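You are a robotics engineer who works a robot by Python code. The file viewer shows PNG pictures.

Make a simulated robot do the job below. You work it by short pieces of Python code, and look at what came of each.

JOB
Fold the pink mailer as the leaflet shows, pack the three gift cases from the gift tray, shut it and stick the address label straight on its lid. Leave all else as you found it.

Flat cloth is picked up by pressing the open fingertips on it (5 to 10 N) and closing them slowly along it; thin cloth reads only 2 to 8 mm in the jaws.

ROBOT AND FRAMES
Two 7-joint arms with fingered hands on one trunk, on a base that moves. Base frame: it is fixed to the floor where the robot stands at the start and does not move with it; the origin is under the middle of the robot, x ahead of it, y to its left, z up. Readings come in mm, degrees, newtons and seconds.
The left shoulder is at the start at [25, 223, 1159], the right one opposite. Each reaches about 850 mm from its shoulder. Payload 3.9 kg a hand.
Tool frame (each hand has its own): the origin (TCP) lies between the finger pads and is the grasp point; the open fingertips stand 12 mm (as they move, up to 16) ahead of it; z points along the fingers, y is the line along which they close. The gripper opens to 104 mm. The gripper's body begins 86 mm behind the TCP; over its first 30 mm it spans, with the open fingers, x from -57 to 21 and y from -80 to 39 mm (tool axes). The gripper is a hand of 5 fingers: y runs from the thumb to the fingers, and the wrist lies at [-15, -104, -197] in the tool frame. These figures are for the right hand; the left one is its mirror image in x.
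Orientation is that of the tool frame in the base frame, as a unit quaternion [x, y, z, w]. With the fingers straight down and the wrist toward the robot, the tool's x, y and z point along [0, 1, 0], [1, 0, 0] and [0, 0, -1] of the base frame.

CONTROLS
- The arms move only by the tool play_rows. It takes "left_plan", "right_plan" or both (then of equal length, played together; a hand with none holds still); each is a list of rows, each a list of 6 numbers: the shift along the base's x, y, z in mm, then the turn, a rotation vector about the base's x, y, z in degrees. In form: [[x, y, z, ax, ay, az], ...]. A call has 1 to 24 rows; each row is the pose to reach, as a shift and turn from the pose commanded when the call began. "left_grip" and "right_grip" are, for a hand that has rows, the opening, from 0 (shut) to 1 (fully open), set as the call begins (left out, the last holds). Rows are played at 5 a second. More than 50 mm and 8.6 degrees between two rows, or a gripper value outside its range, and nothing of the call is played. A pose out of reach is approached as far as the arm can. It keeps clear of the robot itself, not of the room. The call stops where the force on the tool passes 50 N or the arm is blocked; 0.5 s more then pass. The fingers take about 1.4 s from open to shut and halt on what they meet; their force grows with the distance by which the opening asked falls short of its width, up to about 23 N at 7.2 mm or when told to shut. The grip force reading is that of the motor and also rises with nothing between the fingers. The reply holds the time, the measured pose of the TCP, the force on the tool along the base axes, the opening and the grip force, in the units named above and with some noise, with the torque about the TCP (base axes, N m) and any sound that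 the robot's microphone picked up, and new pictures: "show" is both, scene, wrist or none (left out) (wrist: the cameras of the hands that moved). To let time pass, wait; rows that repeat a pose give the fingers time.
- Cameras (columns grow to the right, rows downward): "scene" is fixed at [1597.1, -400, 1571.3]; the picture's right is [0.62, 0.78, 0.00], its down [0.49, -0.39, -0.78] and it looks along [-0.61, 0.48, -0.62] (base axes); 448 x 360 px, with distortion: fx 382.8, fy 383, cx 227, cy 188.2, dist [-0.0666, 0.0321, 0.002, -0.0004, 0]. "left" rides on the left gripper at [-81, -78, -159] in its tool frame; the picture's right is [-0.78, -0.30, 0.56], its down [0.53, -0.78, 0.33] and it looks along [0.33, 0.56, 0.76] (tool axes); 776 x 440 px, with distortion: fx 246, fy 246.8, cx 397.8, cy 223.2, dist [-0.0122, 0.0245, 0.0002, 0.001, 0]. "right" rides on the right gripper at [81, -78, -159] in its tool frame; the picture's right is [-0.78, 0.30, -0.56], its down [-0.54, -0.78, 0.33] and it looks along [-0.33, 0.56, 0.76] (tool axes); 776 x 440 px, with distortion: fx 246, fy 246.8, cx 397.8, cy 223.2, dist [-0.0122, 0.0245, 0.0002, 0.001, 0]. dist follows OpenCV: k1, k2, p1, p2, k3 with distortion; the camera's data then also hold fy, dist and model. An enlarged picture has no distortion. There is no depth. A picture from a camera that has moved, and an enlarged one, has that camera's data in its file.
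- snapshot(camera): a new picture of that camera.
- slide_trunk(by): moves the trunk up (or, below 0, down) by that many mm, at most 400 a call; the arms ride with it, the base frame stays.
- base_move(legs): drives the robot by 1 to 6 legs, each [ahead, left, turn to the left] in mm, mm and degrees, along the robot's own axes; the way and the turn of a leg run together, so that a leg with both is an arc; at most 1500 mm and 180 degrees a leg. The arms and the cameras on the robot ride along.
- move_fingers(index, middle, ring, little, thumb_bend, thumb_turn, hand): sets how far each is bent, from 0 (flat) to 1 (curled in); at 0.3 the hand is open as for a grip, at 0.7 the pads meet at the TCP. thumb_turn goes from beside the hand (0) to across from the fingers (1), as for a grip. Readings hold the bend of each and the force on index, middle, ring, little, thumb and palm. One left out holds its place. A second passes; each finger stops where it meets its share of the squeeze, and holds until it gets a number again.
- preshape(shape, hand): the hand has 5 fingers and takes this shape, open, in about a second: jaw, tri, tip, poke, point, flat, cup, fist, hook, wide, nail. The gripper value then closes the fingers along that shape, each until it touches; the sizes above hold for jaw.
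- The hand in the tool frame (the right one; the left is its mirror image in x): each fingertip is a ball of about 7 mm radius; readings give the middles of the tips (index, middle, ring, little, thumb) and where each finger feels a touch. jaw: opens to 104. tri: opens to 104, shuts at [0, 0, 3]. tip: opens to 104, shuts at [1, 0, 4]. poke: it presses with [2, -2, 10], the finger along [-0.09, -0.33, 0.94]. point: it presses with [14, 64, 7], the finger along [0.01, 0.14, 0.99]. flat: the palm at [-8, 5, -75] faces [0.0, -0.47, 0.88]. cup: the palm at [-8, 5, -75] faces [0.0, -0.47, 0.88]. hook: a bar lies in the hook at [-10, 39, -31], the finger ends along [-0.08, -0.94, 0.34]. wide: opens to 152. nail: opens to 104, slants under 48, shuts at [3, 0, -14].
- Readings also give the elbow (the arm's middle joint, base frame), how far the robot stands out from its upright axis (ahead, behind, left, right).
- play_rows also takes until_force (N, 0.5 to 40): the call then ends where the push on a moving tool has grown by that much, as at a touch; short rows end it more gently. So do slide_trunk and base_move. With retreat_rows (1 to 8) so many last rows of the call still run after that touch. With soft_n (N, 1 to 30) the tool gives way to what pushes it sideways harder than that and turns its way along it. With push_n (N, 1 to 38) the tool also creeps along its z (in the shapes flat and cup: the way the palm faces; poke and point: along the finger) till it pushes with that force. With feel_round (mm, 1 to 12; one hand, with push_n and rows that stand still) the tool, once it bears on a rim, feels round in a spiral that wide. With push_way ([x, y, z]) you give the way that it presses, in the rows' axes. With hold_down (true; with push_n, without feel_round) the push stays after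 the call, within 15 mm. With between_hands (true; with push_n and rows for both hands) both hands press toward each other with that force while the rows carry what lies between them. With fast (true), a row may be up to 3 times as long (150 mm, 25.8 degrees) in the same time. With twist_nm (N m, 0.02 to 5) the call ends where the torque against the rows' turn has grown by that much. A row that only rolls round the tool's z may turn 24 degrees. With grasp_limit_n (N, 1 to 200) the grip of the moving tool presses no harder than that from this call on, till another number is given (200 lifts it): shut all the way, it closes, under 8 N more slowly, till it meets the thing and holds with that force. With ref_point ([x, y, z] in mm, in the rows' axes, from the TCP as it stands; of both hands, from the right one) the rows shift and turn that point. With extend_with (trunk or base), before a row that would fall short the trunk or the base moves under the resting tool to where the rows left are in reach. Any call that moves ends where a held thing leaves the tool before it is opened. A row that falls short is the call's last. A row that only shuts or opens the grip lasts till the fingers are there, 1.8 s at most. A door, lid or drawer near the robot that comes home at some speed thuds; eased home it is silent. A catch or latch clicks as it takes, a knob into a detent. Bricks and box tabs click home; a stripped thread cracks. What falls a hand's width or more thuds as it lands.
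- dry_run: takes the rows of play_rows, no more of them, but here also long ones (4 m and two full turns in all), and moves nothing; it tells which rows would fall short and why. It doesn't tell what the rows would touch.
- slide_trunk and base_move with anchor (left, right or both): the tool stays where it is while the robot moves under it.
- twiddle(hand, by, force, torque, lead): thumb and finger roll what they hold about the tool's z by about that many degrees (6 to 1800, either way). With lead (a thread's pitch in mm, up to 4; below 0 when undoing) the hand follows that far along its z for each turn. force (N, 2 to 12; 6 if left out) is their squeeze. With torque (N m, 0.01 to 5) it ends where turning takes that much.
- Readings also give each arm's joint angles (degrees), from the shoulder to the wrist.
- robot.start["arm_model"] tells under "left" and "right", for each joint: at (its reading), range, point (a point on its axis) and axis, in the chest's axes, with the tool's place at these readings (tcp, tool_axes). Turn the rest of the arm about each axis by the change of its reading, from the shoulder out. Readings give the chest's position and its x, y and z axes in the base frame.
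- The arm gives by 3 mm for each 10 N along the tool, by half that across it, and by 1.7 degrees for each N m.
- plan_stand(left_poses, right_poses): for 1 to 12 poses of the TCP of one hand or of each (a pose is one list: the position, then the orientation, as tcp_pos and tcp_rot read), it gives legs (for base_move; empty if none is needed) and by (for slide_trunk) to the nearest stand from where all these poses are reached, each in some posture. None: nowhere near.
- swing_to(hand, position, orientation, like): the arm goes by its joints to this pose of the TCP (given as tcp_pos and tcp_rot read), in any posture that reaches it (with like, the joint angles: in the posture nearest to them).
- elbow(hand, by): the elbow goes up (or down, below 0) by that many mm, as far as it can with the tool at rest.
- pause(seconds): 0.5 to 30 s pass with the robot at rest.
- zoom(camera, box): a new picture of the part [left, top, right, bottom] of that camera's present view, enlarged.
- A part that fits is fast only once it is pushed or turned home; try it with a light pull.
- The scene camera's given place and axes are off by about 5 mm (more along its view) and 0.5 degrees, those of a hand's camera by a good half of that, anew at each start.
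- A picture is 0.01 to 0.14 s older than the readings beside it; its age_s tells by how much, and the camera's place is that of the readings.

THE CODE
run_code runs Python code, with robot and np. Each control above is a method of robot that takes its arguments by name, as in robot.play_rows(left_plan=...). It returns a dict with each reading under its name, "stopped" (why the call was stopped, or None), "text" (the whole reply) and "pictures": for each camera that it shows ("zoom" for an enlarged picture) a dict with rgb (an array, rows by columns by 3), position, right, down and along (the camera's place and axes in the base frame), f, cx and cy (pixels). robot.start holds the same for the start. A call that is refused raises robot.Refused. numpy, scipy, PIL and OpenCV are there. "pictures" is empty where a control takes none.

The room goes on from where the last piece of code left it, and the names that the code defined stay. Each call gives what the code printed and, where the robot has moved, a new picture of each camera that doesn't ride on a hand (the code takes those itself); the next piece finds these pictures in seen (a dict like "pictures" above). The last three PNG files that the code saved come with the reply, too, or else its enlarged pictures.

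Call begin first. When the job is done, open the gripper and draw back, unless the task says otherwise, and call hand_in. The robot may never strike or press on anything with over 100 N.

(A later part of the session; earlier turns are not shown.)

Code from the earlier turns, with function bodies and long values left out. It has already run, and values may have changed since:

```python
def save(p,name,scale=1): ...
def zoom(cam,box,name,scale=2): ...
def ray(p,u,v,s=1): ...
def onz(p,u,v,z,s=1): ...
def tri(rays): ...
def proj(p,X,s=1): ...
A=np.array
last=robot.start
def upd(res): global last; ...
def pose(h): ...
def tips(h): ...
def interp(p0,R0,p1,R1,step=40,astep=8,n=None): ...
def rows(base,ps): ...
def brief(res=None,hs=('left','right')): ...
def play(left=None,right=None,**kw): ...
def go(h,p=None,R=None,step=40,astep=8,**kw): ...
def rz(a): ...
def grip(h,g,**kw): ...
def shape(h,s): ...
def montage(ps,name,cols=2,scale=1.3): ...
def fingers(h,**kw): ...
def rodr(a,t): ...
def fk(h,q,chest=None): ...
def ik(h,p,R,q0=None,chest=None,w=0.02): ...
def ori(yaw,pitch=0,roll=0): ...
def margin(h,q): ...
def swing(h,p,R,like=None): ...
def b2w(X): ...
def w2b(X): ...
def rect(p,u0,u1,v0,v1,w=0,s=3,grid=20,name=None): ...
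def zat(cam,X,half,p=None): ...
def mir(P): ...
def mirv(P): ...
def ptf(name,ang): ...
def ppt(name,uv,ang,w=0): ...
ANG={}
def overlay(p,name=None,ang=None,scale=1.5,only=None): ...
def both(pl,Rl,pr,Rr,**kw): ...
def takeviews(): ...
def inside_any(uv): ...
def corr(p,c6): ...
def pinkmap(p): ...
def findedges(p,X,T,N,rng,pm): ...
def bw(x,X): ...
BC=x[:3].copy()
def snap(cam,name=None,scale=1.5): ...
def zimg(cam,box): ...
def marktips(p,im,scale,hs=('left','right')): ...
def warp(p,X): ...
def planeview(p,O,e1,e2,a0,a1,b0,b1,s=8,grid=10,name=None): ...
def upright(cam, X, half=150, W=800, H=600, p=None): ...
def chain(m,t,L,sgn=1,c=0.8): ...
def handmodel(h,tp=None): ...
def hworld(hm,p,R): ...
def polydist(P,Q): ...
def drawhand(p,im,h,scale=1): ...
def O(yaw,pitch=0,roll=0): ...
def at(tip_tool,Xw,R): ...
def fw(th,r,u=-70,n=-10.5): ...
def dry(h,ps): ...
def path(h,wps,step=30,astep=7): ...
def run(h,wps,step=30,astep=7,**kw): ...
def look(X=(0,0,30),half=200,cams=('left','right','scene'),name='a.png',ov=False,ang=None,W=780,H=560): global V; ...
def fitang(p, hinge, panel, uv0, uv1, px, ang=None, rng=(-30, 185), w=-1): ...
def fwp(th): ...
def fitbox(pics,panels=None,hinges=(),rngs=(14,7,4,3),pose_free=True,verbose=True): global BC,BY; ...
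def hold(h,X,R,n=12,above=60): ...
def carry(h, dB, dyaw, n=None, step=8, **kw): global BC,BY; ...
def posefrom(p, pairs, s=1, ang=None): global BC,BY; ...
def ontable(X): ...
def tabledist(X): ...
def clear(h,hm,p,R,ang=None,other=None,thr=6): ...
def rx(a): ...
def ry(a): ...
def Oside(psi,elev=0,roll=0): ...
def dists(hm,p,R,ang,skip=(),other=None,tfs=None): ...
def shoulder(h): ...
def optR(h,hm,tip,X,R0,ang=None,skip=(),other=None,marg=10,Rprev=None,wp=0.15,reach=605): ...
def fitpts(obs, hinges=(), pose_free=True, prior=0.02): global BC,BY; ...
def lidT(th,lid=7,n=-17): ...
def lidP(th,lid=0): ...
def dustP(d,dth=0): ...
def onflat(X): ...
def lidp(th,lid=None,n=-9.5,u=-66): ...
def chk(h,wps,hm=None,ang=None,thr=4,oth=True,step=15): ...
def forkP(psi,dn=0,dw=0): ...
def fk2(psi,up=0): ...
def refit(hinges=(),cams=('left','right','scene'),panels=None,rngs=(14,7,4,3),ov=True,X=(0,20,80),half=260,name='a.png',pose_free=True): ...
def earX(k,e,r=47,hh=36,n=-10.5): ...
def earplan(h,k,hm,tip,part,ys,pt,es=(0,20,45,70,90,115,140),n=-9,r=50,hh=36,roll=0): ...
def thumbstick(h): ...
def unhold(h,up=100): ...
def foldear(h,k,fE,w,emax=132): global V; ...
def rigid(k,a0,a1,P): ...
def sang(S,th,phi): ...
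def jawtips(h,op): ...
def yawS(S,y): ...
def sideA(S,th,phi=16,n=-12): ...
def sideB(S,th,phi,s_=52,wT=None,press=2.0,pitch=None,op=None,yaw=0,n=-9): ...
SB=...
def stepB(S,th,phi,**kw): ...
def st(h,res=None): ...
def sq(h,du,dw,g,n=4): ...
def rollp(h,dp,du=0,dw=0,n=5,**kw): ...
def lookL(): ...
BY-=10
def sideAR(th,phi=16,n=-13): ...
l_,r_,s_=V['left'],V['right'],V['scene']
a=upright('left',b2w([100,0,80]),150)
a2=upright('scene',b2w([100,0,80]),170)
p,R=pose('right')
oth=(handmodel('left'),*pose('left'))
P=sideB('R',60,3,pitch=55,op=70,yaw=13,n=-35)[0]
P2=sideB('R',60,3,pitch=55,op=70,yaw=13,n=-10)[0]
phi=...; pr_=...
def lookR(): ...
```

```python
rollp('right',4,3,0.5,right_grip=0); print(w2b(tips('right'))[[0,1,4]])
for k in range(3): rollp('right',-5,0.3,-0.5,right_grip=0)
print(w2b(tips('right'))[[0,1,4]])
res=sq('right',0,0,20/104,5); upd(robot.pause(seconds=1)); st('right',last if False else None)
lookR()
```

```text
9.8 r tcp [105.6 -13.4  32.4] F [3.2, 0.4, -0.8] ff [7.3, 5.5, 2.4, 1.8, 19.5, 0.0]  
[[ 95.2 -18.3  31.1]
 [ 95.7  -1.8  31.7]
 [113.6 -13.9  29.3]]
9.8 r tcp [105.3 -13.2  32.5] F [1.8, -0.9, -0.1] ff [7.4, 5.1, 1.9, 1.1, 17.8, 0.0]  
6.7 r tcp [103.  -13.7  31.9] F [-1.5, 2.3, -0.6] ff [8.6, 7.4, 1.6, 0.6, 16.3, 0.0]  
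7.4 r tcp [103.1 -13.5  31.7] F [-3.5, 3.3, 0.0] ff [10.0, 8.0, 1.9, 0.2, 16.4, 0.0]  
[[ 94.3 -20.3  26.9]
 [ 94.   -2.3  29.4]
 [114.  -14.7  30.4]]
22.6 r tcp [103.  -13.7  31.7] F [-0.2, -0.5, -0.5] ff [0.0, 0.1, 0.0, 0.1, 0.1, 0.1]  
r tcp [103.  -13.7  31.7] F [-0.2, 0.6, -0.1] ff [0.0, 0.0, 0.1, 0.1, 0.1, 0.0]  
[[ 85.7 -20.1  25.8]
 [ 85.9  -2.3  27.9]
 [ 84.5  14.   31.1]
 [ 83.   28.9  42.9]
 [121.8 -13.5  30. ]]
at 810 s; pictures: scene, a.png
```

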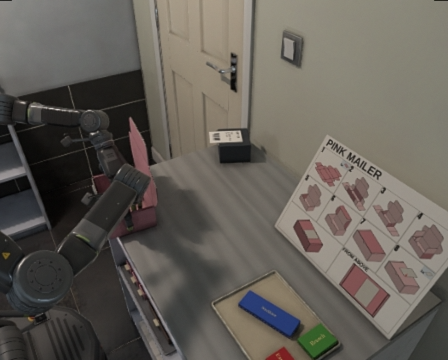

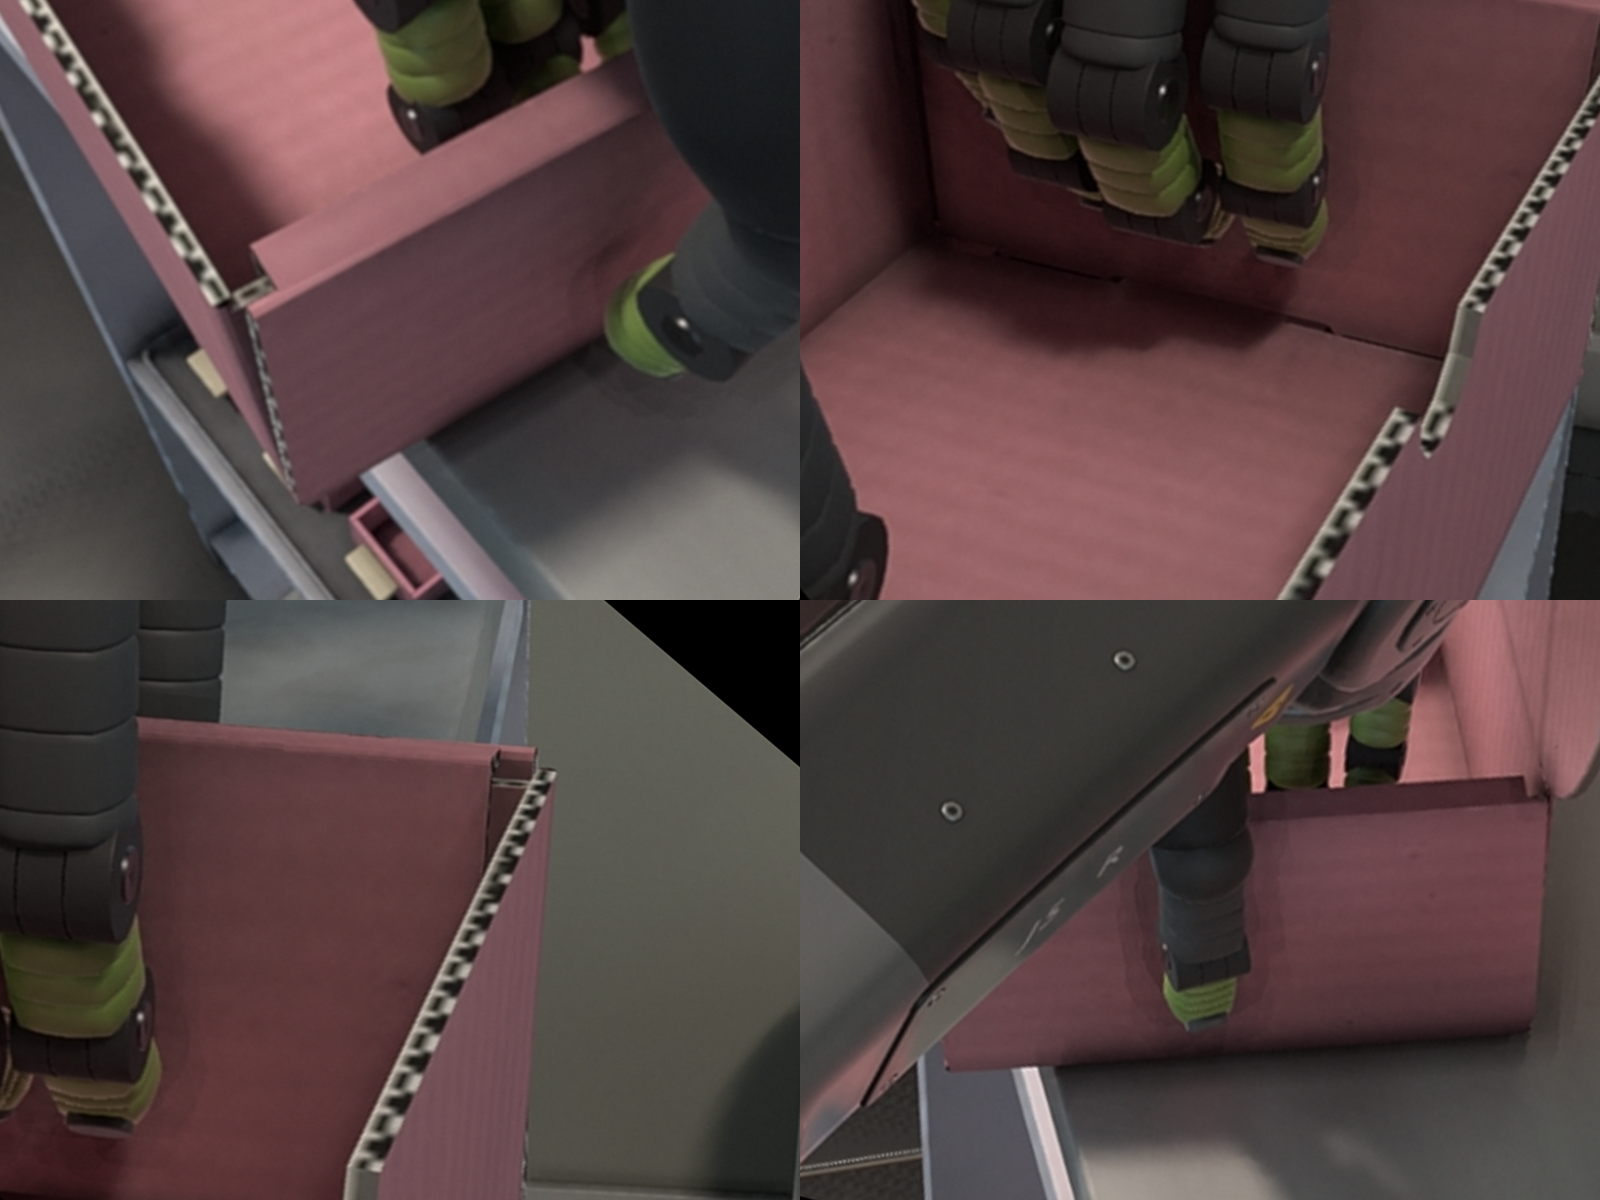

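```python
def upd(res):
    global last
    if 'left_tcp_pos' in res or 'right_tcp_pos' in res:
        d=dict(last); d.update(res); last=d
    if res.get('heard'): print('  HEARD:',res['heard'],'at',res.get('time_s'))
    return res
ANG.update(sang('R',90,180))
go('right',pose('right')[0]+[0,0,65],step=12); grip('right',0.6); MI=A(last['right_fingertips'][1])
R=O(180,18); X=b2w([102,8,72+7]); w=[(at(MI,X+[0,0,25],R),R),(at(MI,X+[0,0,6],R),R)]; chk('right',w); run('right',w,step=12)
res=go('right',at(MI,X-[0,0,8],R),R,step=1.5,until_force=3); st('right',res); print(last['right_touch'],w2b(tips('right')))
res=upd(robot.play_rows(right_plan=[[0]*6]*8,push_n=9,push_way=[0,0,-1])); st('right',res)
lookR()
```

```text
every row is in reach
  HEARD: click, click at 817.8
r tcp [138.1  -2.3  67.7] F [0.7, 0.1, 2.3] ff [0.0, 2.6, 0.0, 0.0, 0.0, 0.0] stopped in row 9 (right hand): the force on the tool changed by as much as was asked; the commanded pose now lies on the row's line, as far along as the tool got {'heard': 'click, click', 'stopped in row 9 (right hand)': "the force on the tool changed by as much as was asked; the commanded pose now lies on the row's line, as far along as the tool got"}
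[None, [-11.2, 37.7, 9.8], None, None, None] [[100.9  -8.5  75. ]
 [100.8   8.9  75.5]
 [102.5  26.   78.9]
 [103.1  39.7  91.7]
 [175.3  -2.3  52.7]]
r tcp [138.   -1.6  68.3] F [1.9, -2.3, 9.5] ff [1.7, 7.6, 0.0, 0.0, 0.0, 0.0]  
[[ 99.3  -7.9  76.3]
 [ 99.7   9.5  76.6]
 [102.5  26.6  80.1]
 [103.1  40.2  92.9]
 [175.   -1.5  52.9]]
at 820 s; pictures: scene, a.png
```

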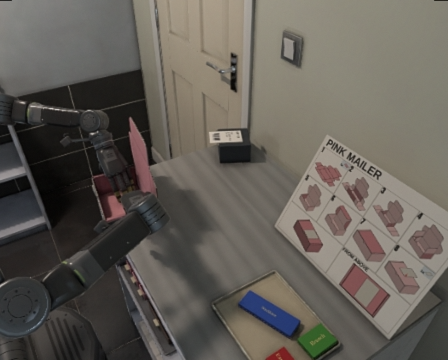

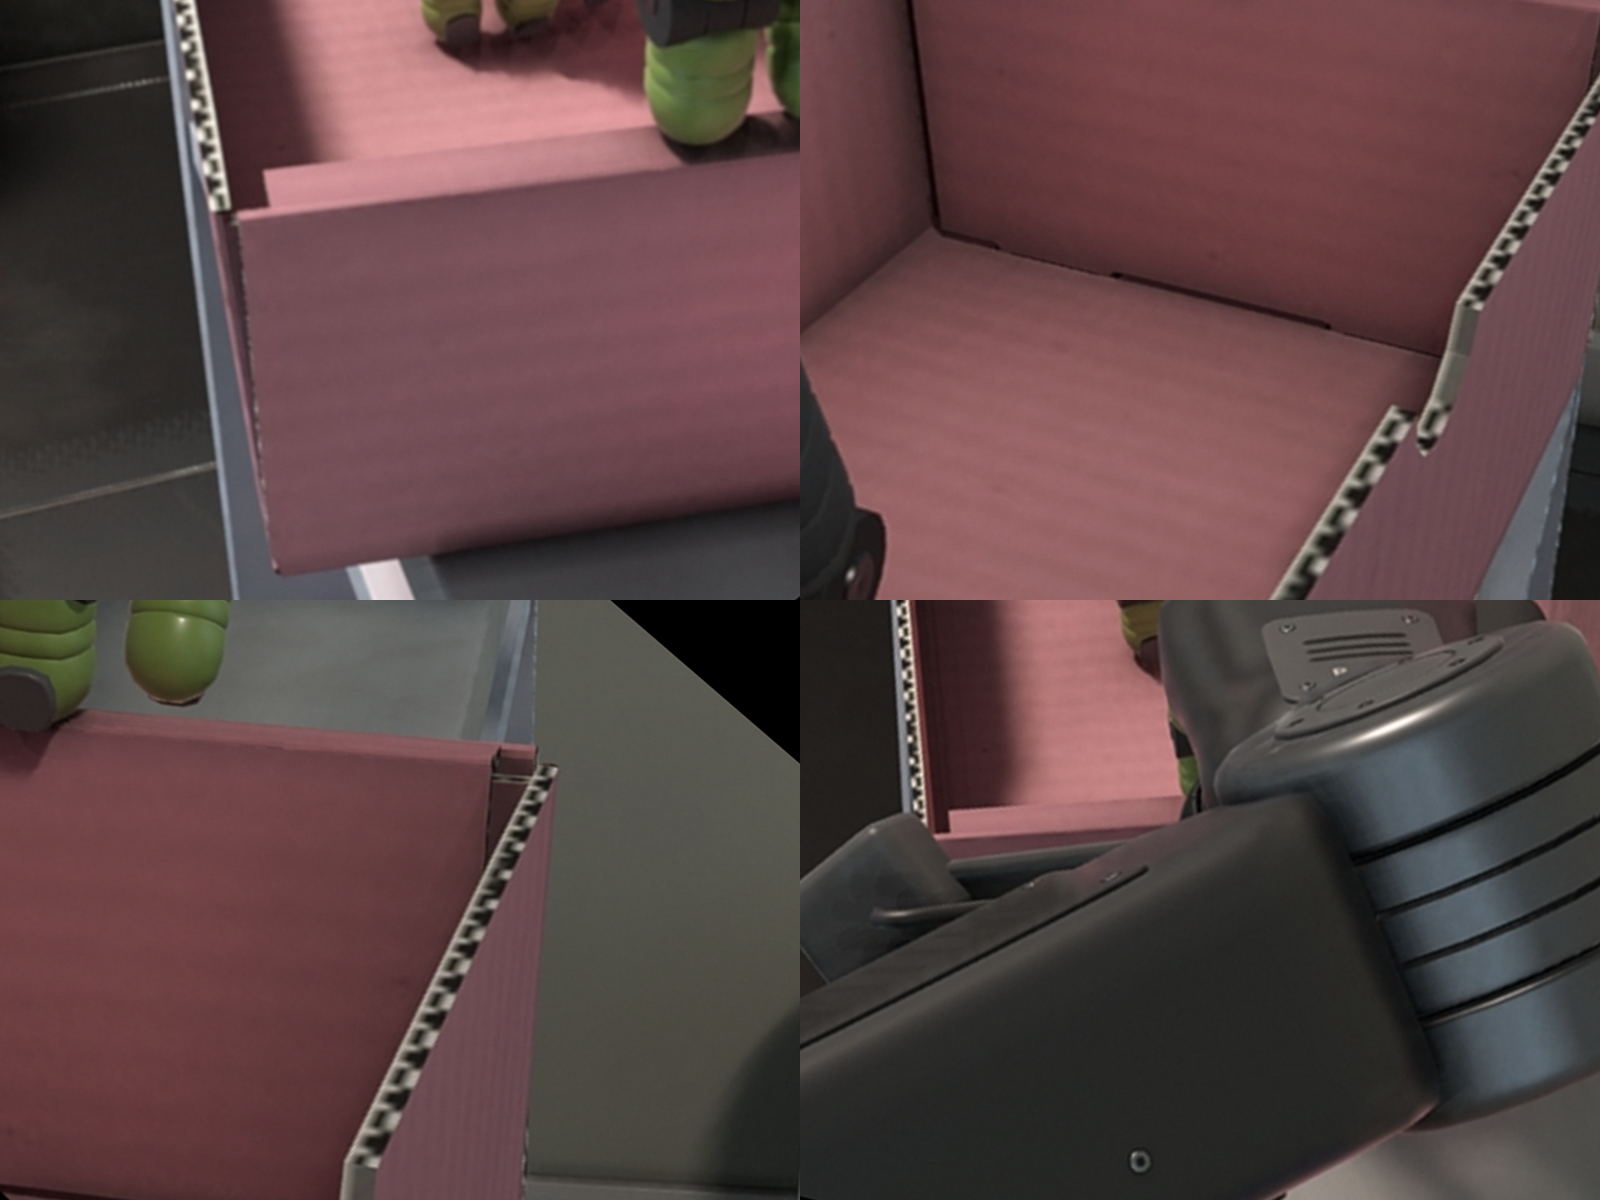

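```python
go('right',pose('right')[0]+[0,0,25],step=8); grip('right',0.35); run('right',[(b2w([104,-11,110]),O(180))])
unhold('left',95); grip('left',0.6); MI=A(last['left_fingertips'][1])
R=O(0,18); X=b2w([-102,8,72+7]); w=[(at(MI,X+[0,0,25],R),R),(at(MI,X+[0,0,6],R),R)]; chk('left',w); run('left',w,step=12)
res=go('left',at(MI,X-[0,0,8],R),R,step=1.5,until_force=3); print(w2b(tips('left'))[:2])
res=upd(robot.play_rows(left_plan=[[0]*6]*6,push_n=8,push_way=[0,0,-1])); st('left',res); print(w2b(tips('left'))[:2])
go('left',pose('left')[0]+[0,0,25],step=8); grip('left',0.35); run('left',[(b2w([-104,-11,110]),O(0))])
NOF=['base','back','lid','tuck','dL','dR','oR','oL']
refit(('back','lid'),panels=NOF,X=(0,0,40),half=200)
```

```text
every row is in reach
[[-101.1   -8.4   76.1]
 [-101.3    8.3   76.3]]
l tcp [-139.1   -3.4   59. ] F [-1.1, 0.3, -0.6] ff [0.1, 0.1, 0.1, 0.1, 0.0, 0.1]  
[[-102.1   -9.5   66.3]
 [-102.4    7.    68.1]]
fit [32, 14, 40] res 0.29 [ 715.3 -107.1  793.6] -14.28 {'back': 93.3, 'lid': -6.5}
at 837 s; pictures: scene, a.png
```

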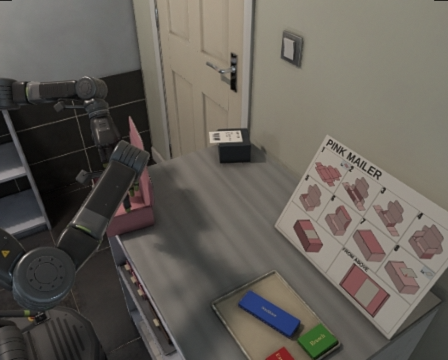

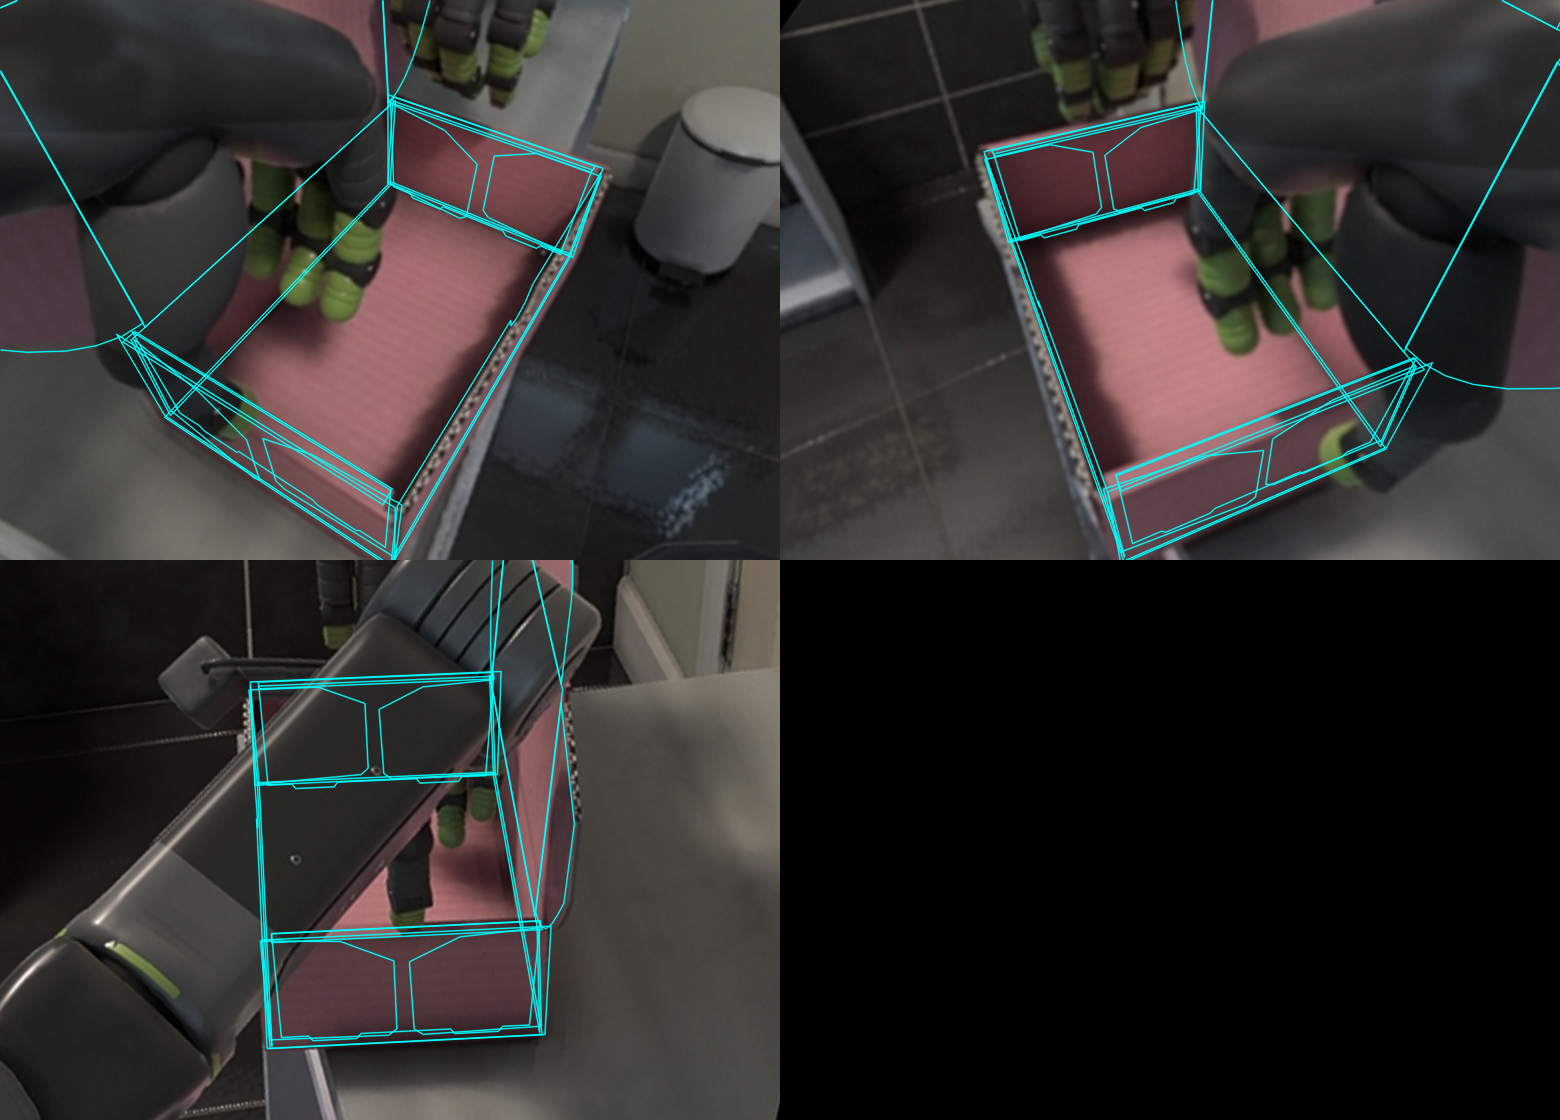

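```python
print(BC,BY,ANG)
print(pose('left'),pose('right'))
```

```text
[ 715.3 -107.1  793.6] -14.280615314444695 {'front': 88, 'back': 93.32603246955512, 'dL': -2.8375893504381073, 'lid': -6.489812646926586, 'eBL': 86, 'eFL': 88, 'eBR': 92, 'eFR': 87, 'dR': -0.058553923242044933, 'oL': 90, 'bL': 90.0, 'iL': 90.0, 'oR': 90, 'bR': 90.0, 'iR': 90.0}
(array([620.9, -99. , 903.9]), Rotation.from_matrix(array([[ 0.2,  1. , -0. ],
                            [ 1. , -0.2,  0. ],
                            [-0. , -0. , -1. ]]))) (array([ 825.1, -139.6,  902.1]), Rotation.from_matrix(array([[-0.2, -1. ,  0. ],
                            [-1. ,  0.2, -0. ],
                            [ 0. , -0. , -1. ]])))
at 837 s; pictures: none, as the robot has not moved
```

```python
ANG.update(back=88,lid=-1,front=86)
look((0,20,60),240,ov=True)
```

```text
at 837 s; pictures: a.png
```

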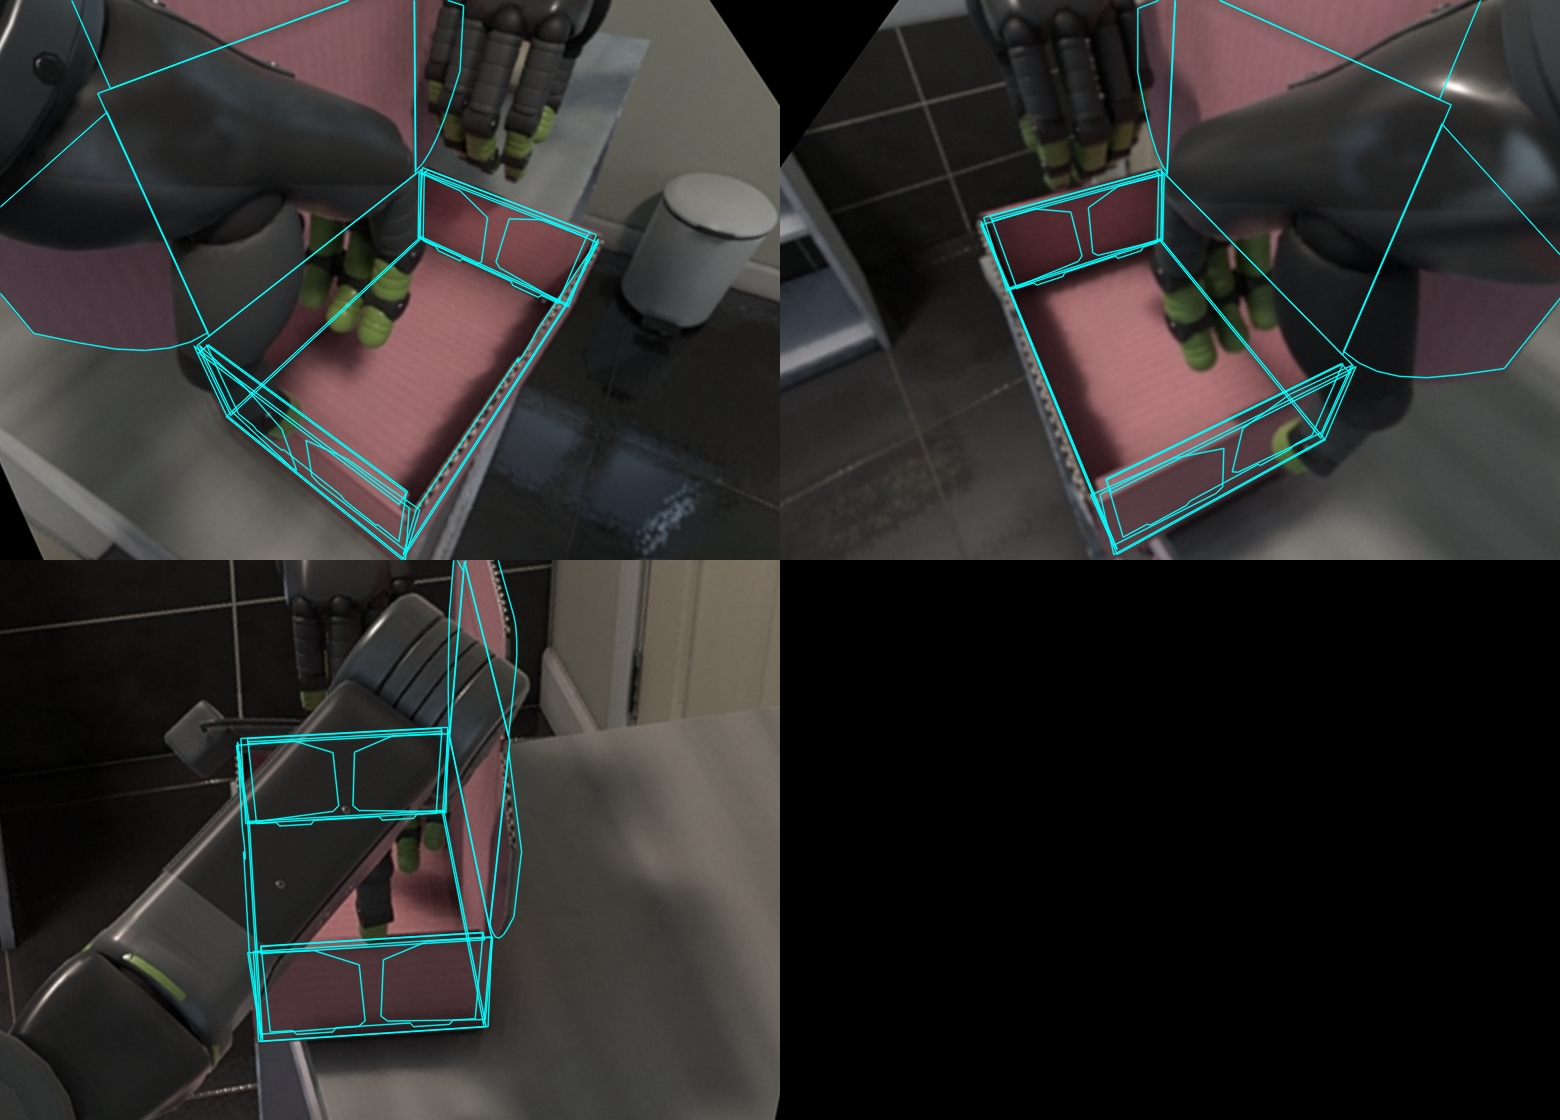

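```python
BY=-13.3
for h,s,y in (('left',-1,0),('right',1,180)):
    print(h); chk(h,[(b2w([s*104.3,-11,100]),O(y)),(b2w([s*104.3,-11,40]),O(y))])
    tB=A([860,-60,BC[2]]); tY=-6.5
    dry(h,[(tB+rz(tY).apply([s*104.3,-11,45]),ori(y+tY))])
print(last['text'][:1500])
p=snap('scene','s.png',2.5)
```

```text
left
every row is in reach
every row is in reach
right
every row is in reach
every row is in reach
time_s: 836.9
left_tcp_pos: [620.9, -99.0, 903.9]
left_tcp_rot: [0.775, 0.632, -0.001, -0.001]
left_contact_force: [0.1, -0.1, 0.3]
left_moment: [0.02, -0.01, 0.02]
left_opening: 35.4
left_finger_force: 0.0
left_shape: jaw
left_bend: [0.56, 0.56, 0.56, 0.56, 0.57, 1.0]
left_finger forces: [0.0, 0.0, 0.1, 0.0, 0.1, 0.0]
left_fingertips: [[-6.8, 25.9, 4.3], [11.1, 24.9, 3.1], [28.1, 25.6, -0.3], [42.8, 26.8, -11.3], [-0.2, -26.7, 3.1]]
left_joint angles: [57.1, 27.8, -59.6, 82.1, 88.9, -75.6, -55.4]
left_elbow: [308.6, -283.2, 1072.6]
right_tcp_pos: [825.1, -139.6, 902.1]
right_tcp_rot: [-0.632, 0.775, -0.001, 0.0]
right_contact_force: [-0.2, 0.6, -0.4]
right_moment: [0.01, 0.03, 0.0]
right_opening: 36.6
right_finger_force: 0.0
right_shape: jaw
right_bend: [0.56, 0.56, 0.56, 0.56, 0.56, 1.0]
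right_finger forces: [0.0, 0.1, 0.1, 0.1, 0.0, 0.1]
right_fingertips: [[5.3, 24.5, 3.5], [-10.9, 26.3, 4.8], [-27.7, 25.8, -0.7], [-41.2, 27.4, -11.6], [0.0, -26.3, 2.8]]
right_joint angles: [42.9, 40.0, -44.4, 97.2, 81.4, -75.5, -43.9]
right_elbow: [1085.5, -396.2, 1043.5]
left joints allow a turn about the tool's z of: [120.0, -130.0]
trunk travel left (down, up): [-343.0, 48.0]
robot x, y, heading: [651.8, -570.2, 86.5]
stands out: [551.0, 339.0, 440.0, 505.0]
chest position: [650.0, -593.6, 1228.9]
chest axes: [[0.0661, 0.9977, -0.0115], [-0.9978, 0.0661, 0.001], [0.0017, 0.0114, 0.9999]]
at 837 s; pictures: scene, s.png
```

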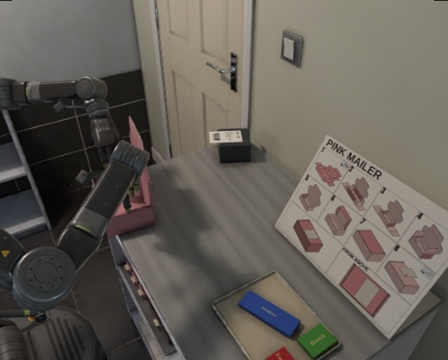

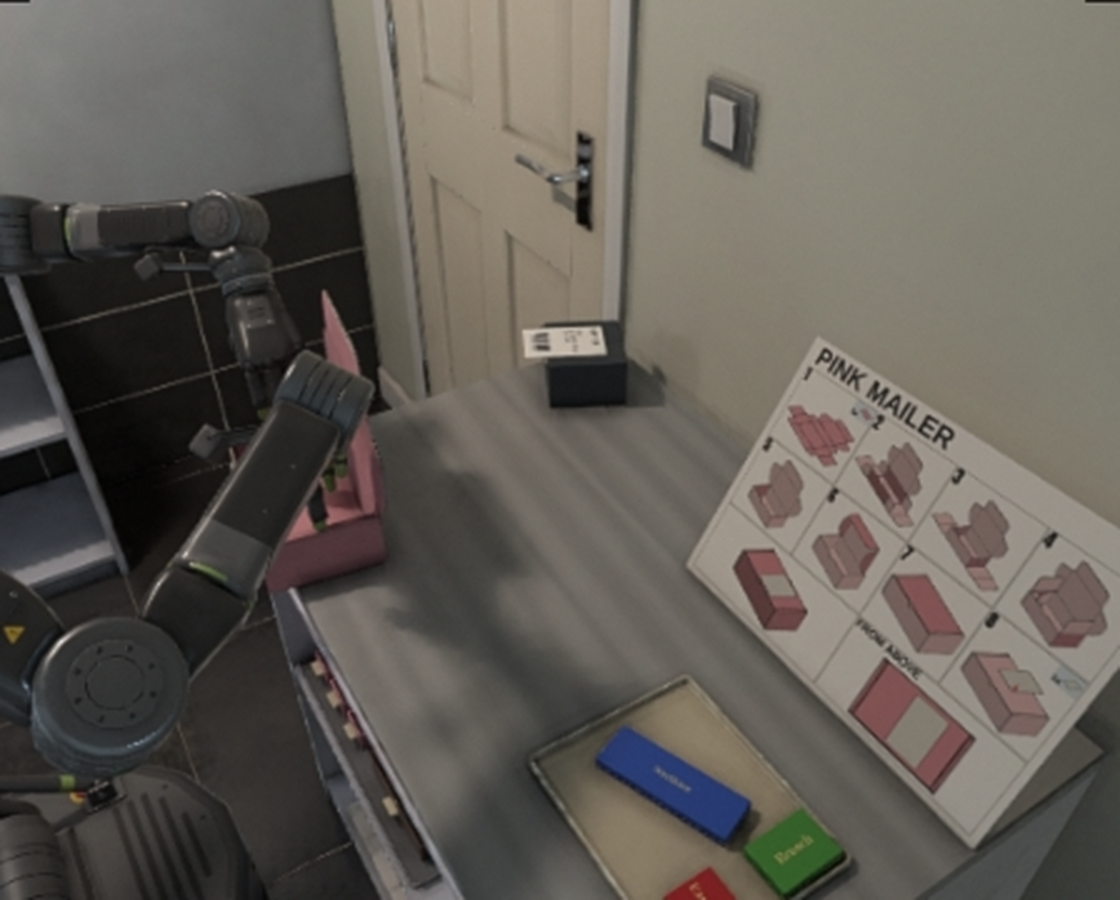

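```python
res=both(b2w([-104.3,-11,95]),O(0),b2w([104.3,-11,95]),O(180))
pl=[(b2w([-104.3,-11,w]),O(0)) for w in np.linspace(88,42,8)]; pr=[(b2w([104.3,-11,w]),O(180)) for w in np.linspace(88,42,8)]
res=play(left=pl,right=pr,until_force=3); st('left',res); st('right',res)
look((0,0,50),200,ov=True)
```

```text
l tcp [-104.1   -9.7   41. ] F [0.1, 0.6, -1.0] ff [0.0, 0.0, 0.0, 0.0, 0.0, 0.1]  
r tcp [103.9 -11.2  41.1] F [-0.3, -0.7, 0.1] ff [0.0, 0.0, 0.0, 0.0, 0.1, 0.0]
at 841 s; pictures: scene, a.png
```

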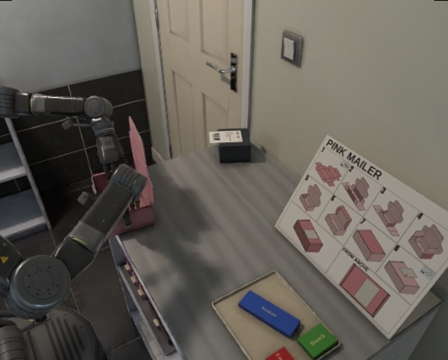

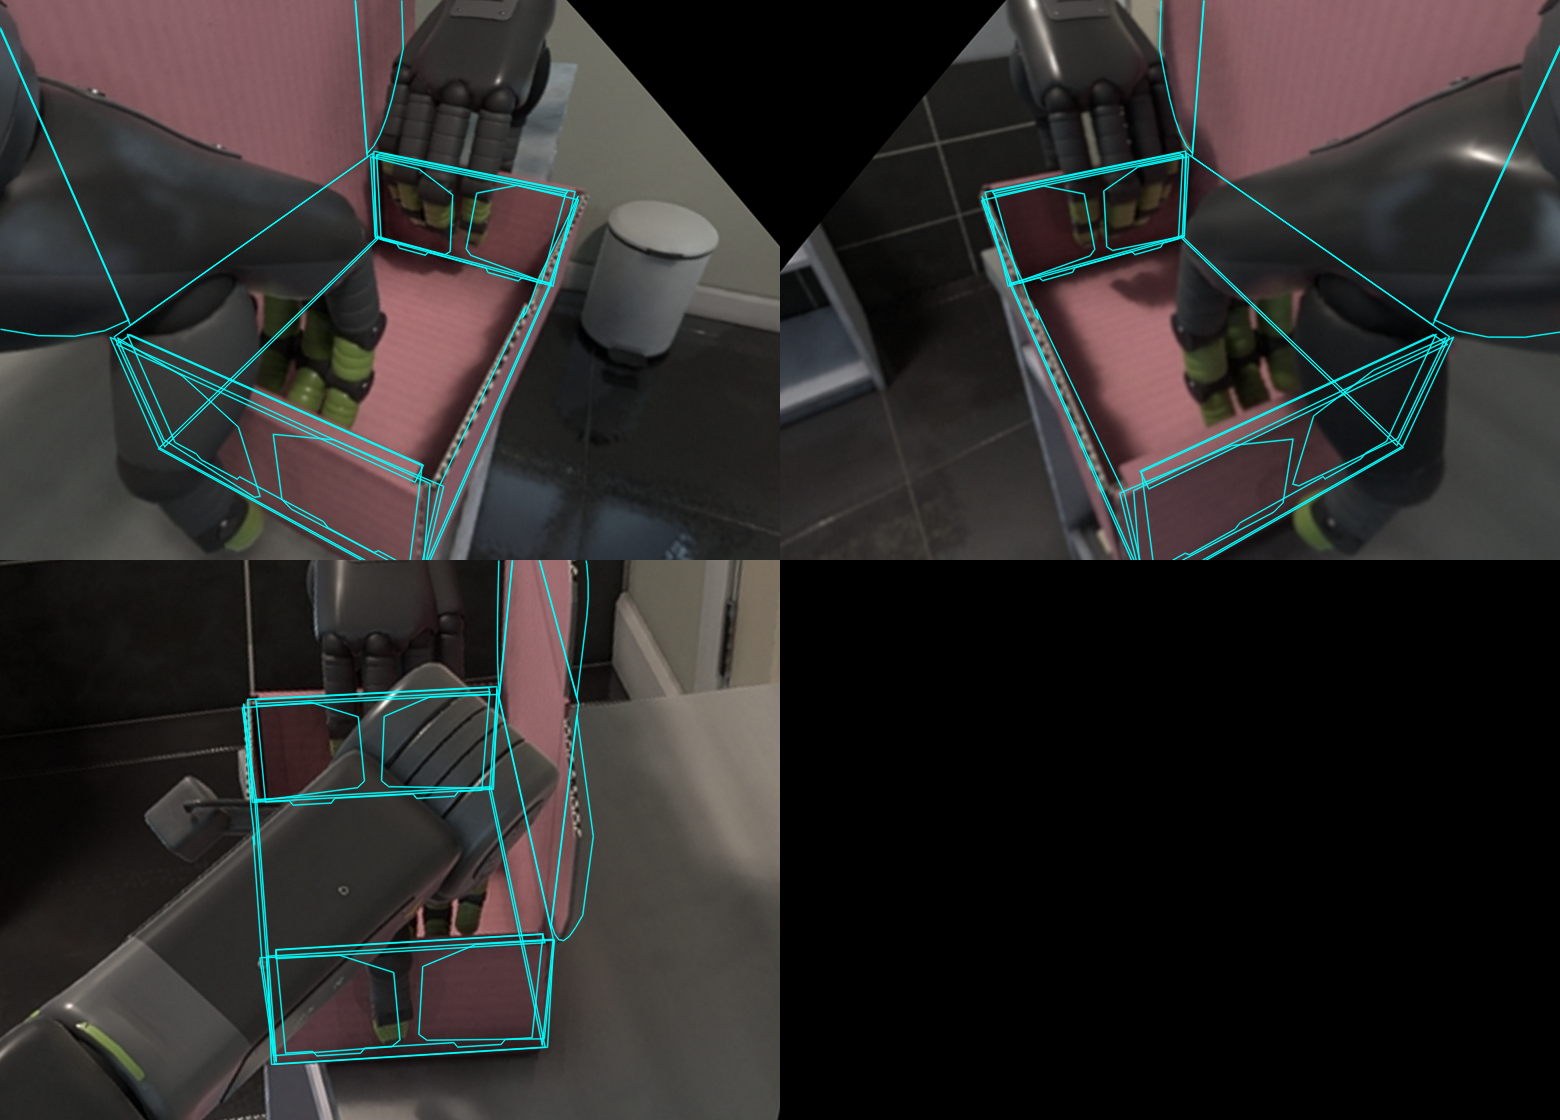

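```python
res=upd(robot.play_rows(left_plan=[[0]*6]*3,right_plan=[[0]*6]*3,left_grip=0,right_grip=0,grasp_limit_n=12)); brief(res)
upd(robot.pause(seconds=0.7)); brief()
```

```text
t=843 stopped=None
 left p=[613.2, -93.9, 834.3] F=[2.6, 0.2, 0.8] open=4.2 ff=[5.4, 3.8, 2.9, 1.6, 11.5, 0.0]
 right p=[813.6, -141.9, 835.1] F=[-2.1, 0.1, -0.1] open=4.0 ff=[6.4, 2.2, 2.6, 2.3, 11.3, 0.0]
t=844 stopped=None
 left p=[613.2, -93.8, 834.4] F=[1.9, -0.3, 0.0] open=4.2 ff=[5.4, 3.9, 2.9, 1.7, 11.4, 0.0]
 right p=[813.5, -142.0, 835.1] F=[-3.3, 0.9, -0.2] open=4.1 ff=[6.9, 2.1, 2.6, 2.3, 11.3, 0.0]
 heard: click, click
at 844 s; pictures: scene
```

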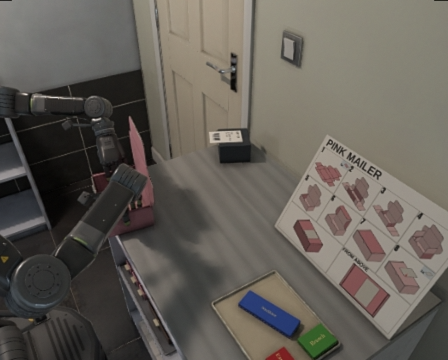

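```python
last.pop('heard',None)
def carry2(dB,dyaw,step=10,**kw):
    global BC,BY
    dB=A(dB,float); n=int(max(np.linalg.norm(dB)/step,abs(dyaw)/1.5))+1; P={}
    for h in('left','right'):
        p,R=pose(h); P[h]=[(BC+dB*t+rz(dyaw*t).apply(p-BC),rz(dyaw*t)*R) for t in np.arange(1,n+1)/n]
    res=play(**P,**kw); BC=BC+dB; BY+=dyaw; brief(res); return res
carry2([0,0,6],0,step=3)
carry2([30,30,0],3)
carry2([880-BC[0],-72-BC[1],0],-6.4-BY,step=14)
look((0,0,50),240,ov=True)
```

```text
t=845 stopped=None
 left p=[611.0, -93.7, 841.2] F=[1.9, -0.4, -0.6] open=4.7 ff=[4.1, 3.9, 2.8, 2.2, 11.6, 0.1]
 right p=[813.2, -143.2, 839.9] F=[-1.8, 0.8, 0.0] open=4.1 ff=[6.6, 2.0, 2.5, 2.2, 11.8, 0.0]
t=847 stopped=None
 left p=[641.8, -67.4, 840.9] F=[0.0, 0.1, -1.3] open=3.8 ff=[4.1, 3.5, 2.8, 1.5, 12.0, 0.1]
 right p=[845.6, -107.7, 841.6] F=[0.2, 0.2, -0.4] open=3.0 ff=[6.1, 1.8, 2.4, 1.4, 11.6, 0.1]
t=849 stopped=None
 left p=[776.0, -72.3, 840.6] F=[2.3, -0.4, 0.1] open=3.6 ff=[3.8, 4.4, 2.1, 2.1, 11.1, 0.0]
 right p=[983.2, -95.7, 842.5] F=[-1.2, 0.0, -0.4] open=2.8 ff=[6.1, 2.0, 2.7, 1.9, 11.3, 0.1]
at 849 s; pictures: scene, a.png
```

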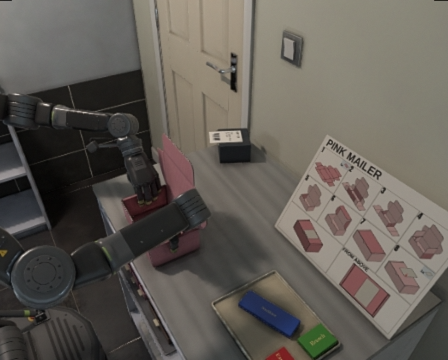

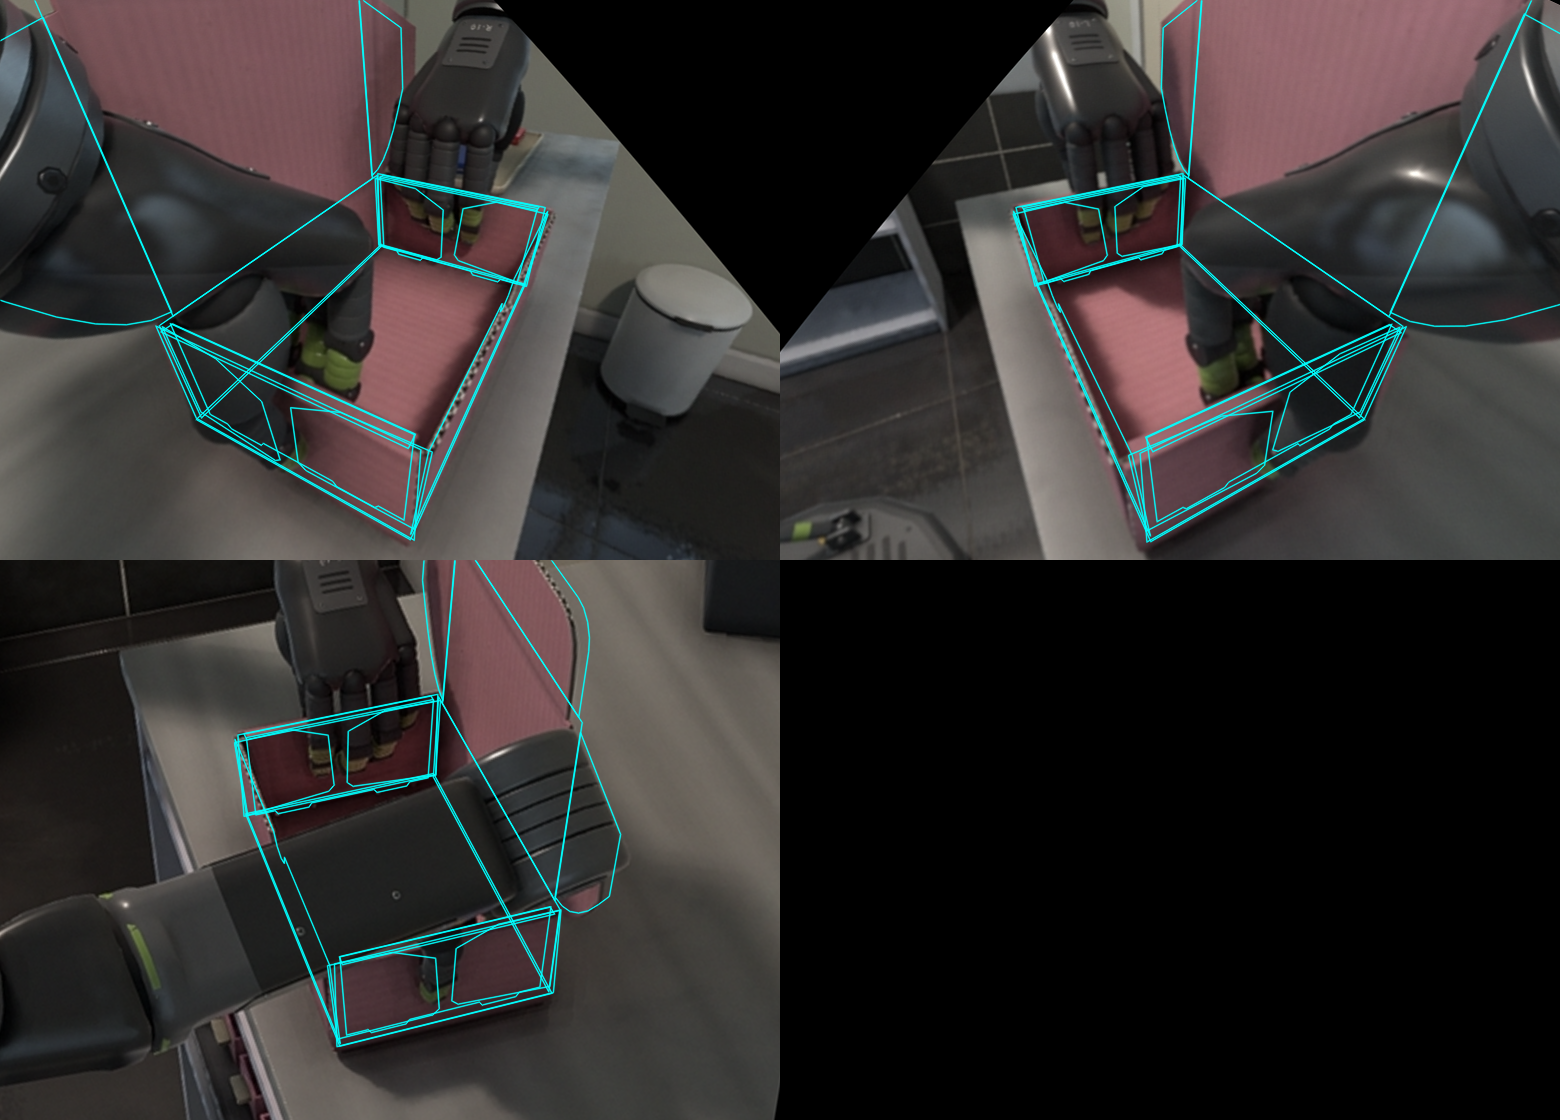

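```python
carry2([0,0,-7],0,step=2); BC[2]=793.6
res=upd(robot.play_rows(left_plan=[[0]*6]*4,right_plan=[[0]*6]*4,left_grip=0.35,right_grip=0.35)); upd(robot.pause(seconds=0.5)); brief(res)
play(left=path('left',[(b2w([-104,-11,110]),O(0))],15),right=path('right',[(b2w([104,-11,110]),O(180))],15))
for h,s,y in (('left',-1,0),('right',1,180)): chk(h,[(b2w([s*130,-40,175]),O(y)),(b2w([s*230,-40,175]),O(y))])
```

```text
t=850 stopped=None
 left p=[777.5, -69.6, 834.7] F=[0.6, 0.6, 1.7] open=3.6 ff=[4.0, 4.7, 1.5, 1.3, 11.3, 0.1]
 right p=[983.0, -96.3, 835.1] F=[0.4, 0.3, 2.3] open=2.7 ff=[6.1, 1.7, 2.5, 1.3, 12.0, 0.1]
t=854 stopped=None
 left p=[775.7, -70.0, 833.1] F=[-0.5, -0.5, 0.3] open=32.3 ff=[0.1, 0.0, 0.1, 0.1, 0.1, 0.1]
 right p=[980.1, -96.4, 834.5] F=[-0.3, 0.1, 0.2] open=36.9 ff=[0.0, 0.0, 0.0, 0.0, 0.0, 0.0]
every row is in reach
every row is in reach
at 856 s; pictures: scene
```

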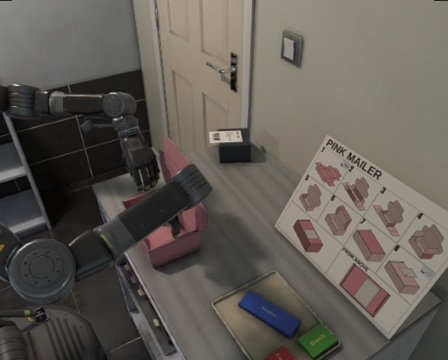

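```python
play(left=path('left',[(b2w([-130,-40,175]),O(0)),(b2w([-230,-40,175]),O(0))]),right=path('right',[(b2w([130,-40,175]),O(180)),(b2w([230,-40,175]),O(180))]))
print(NOF)
refit(hinges=('front','back','lid','dL','dR','tuck'),X=(0,20,90),half=250)
```

```text
['base', 'back', 'lid', 'tuck', 'dL', 'dR', 'oR', 'oL']
fit [38, 50, 53] res 0.26 [875.2 -72.6 793.6] -8.58 {'front': 88.4, 'back': 86.1, 'lid': 3.0, 'dL': -3.2, 'dR': 4.5, 'tuck': -0.3}
at 858 s; pictures: scene, a.png
```

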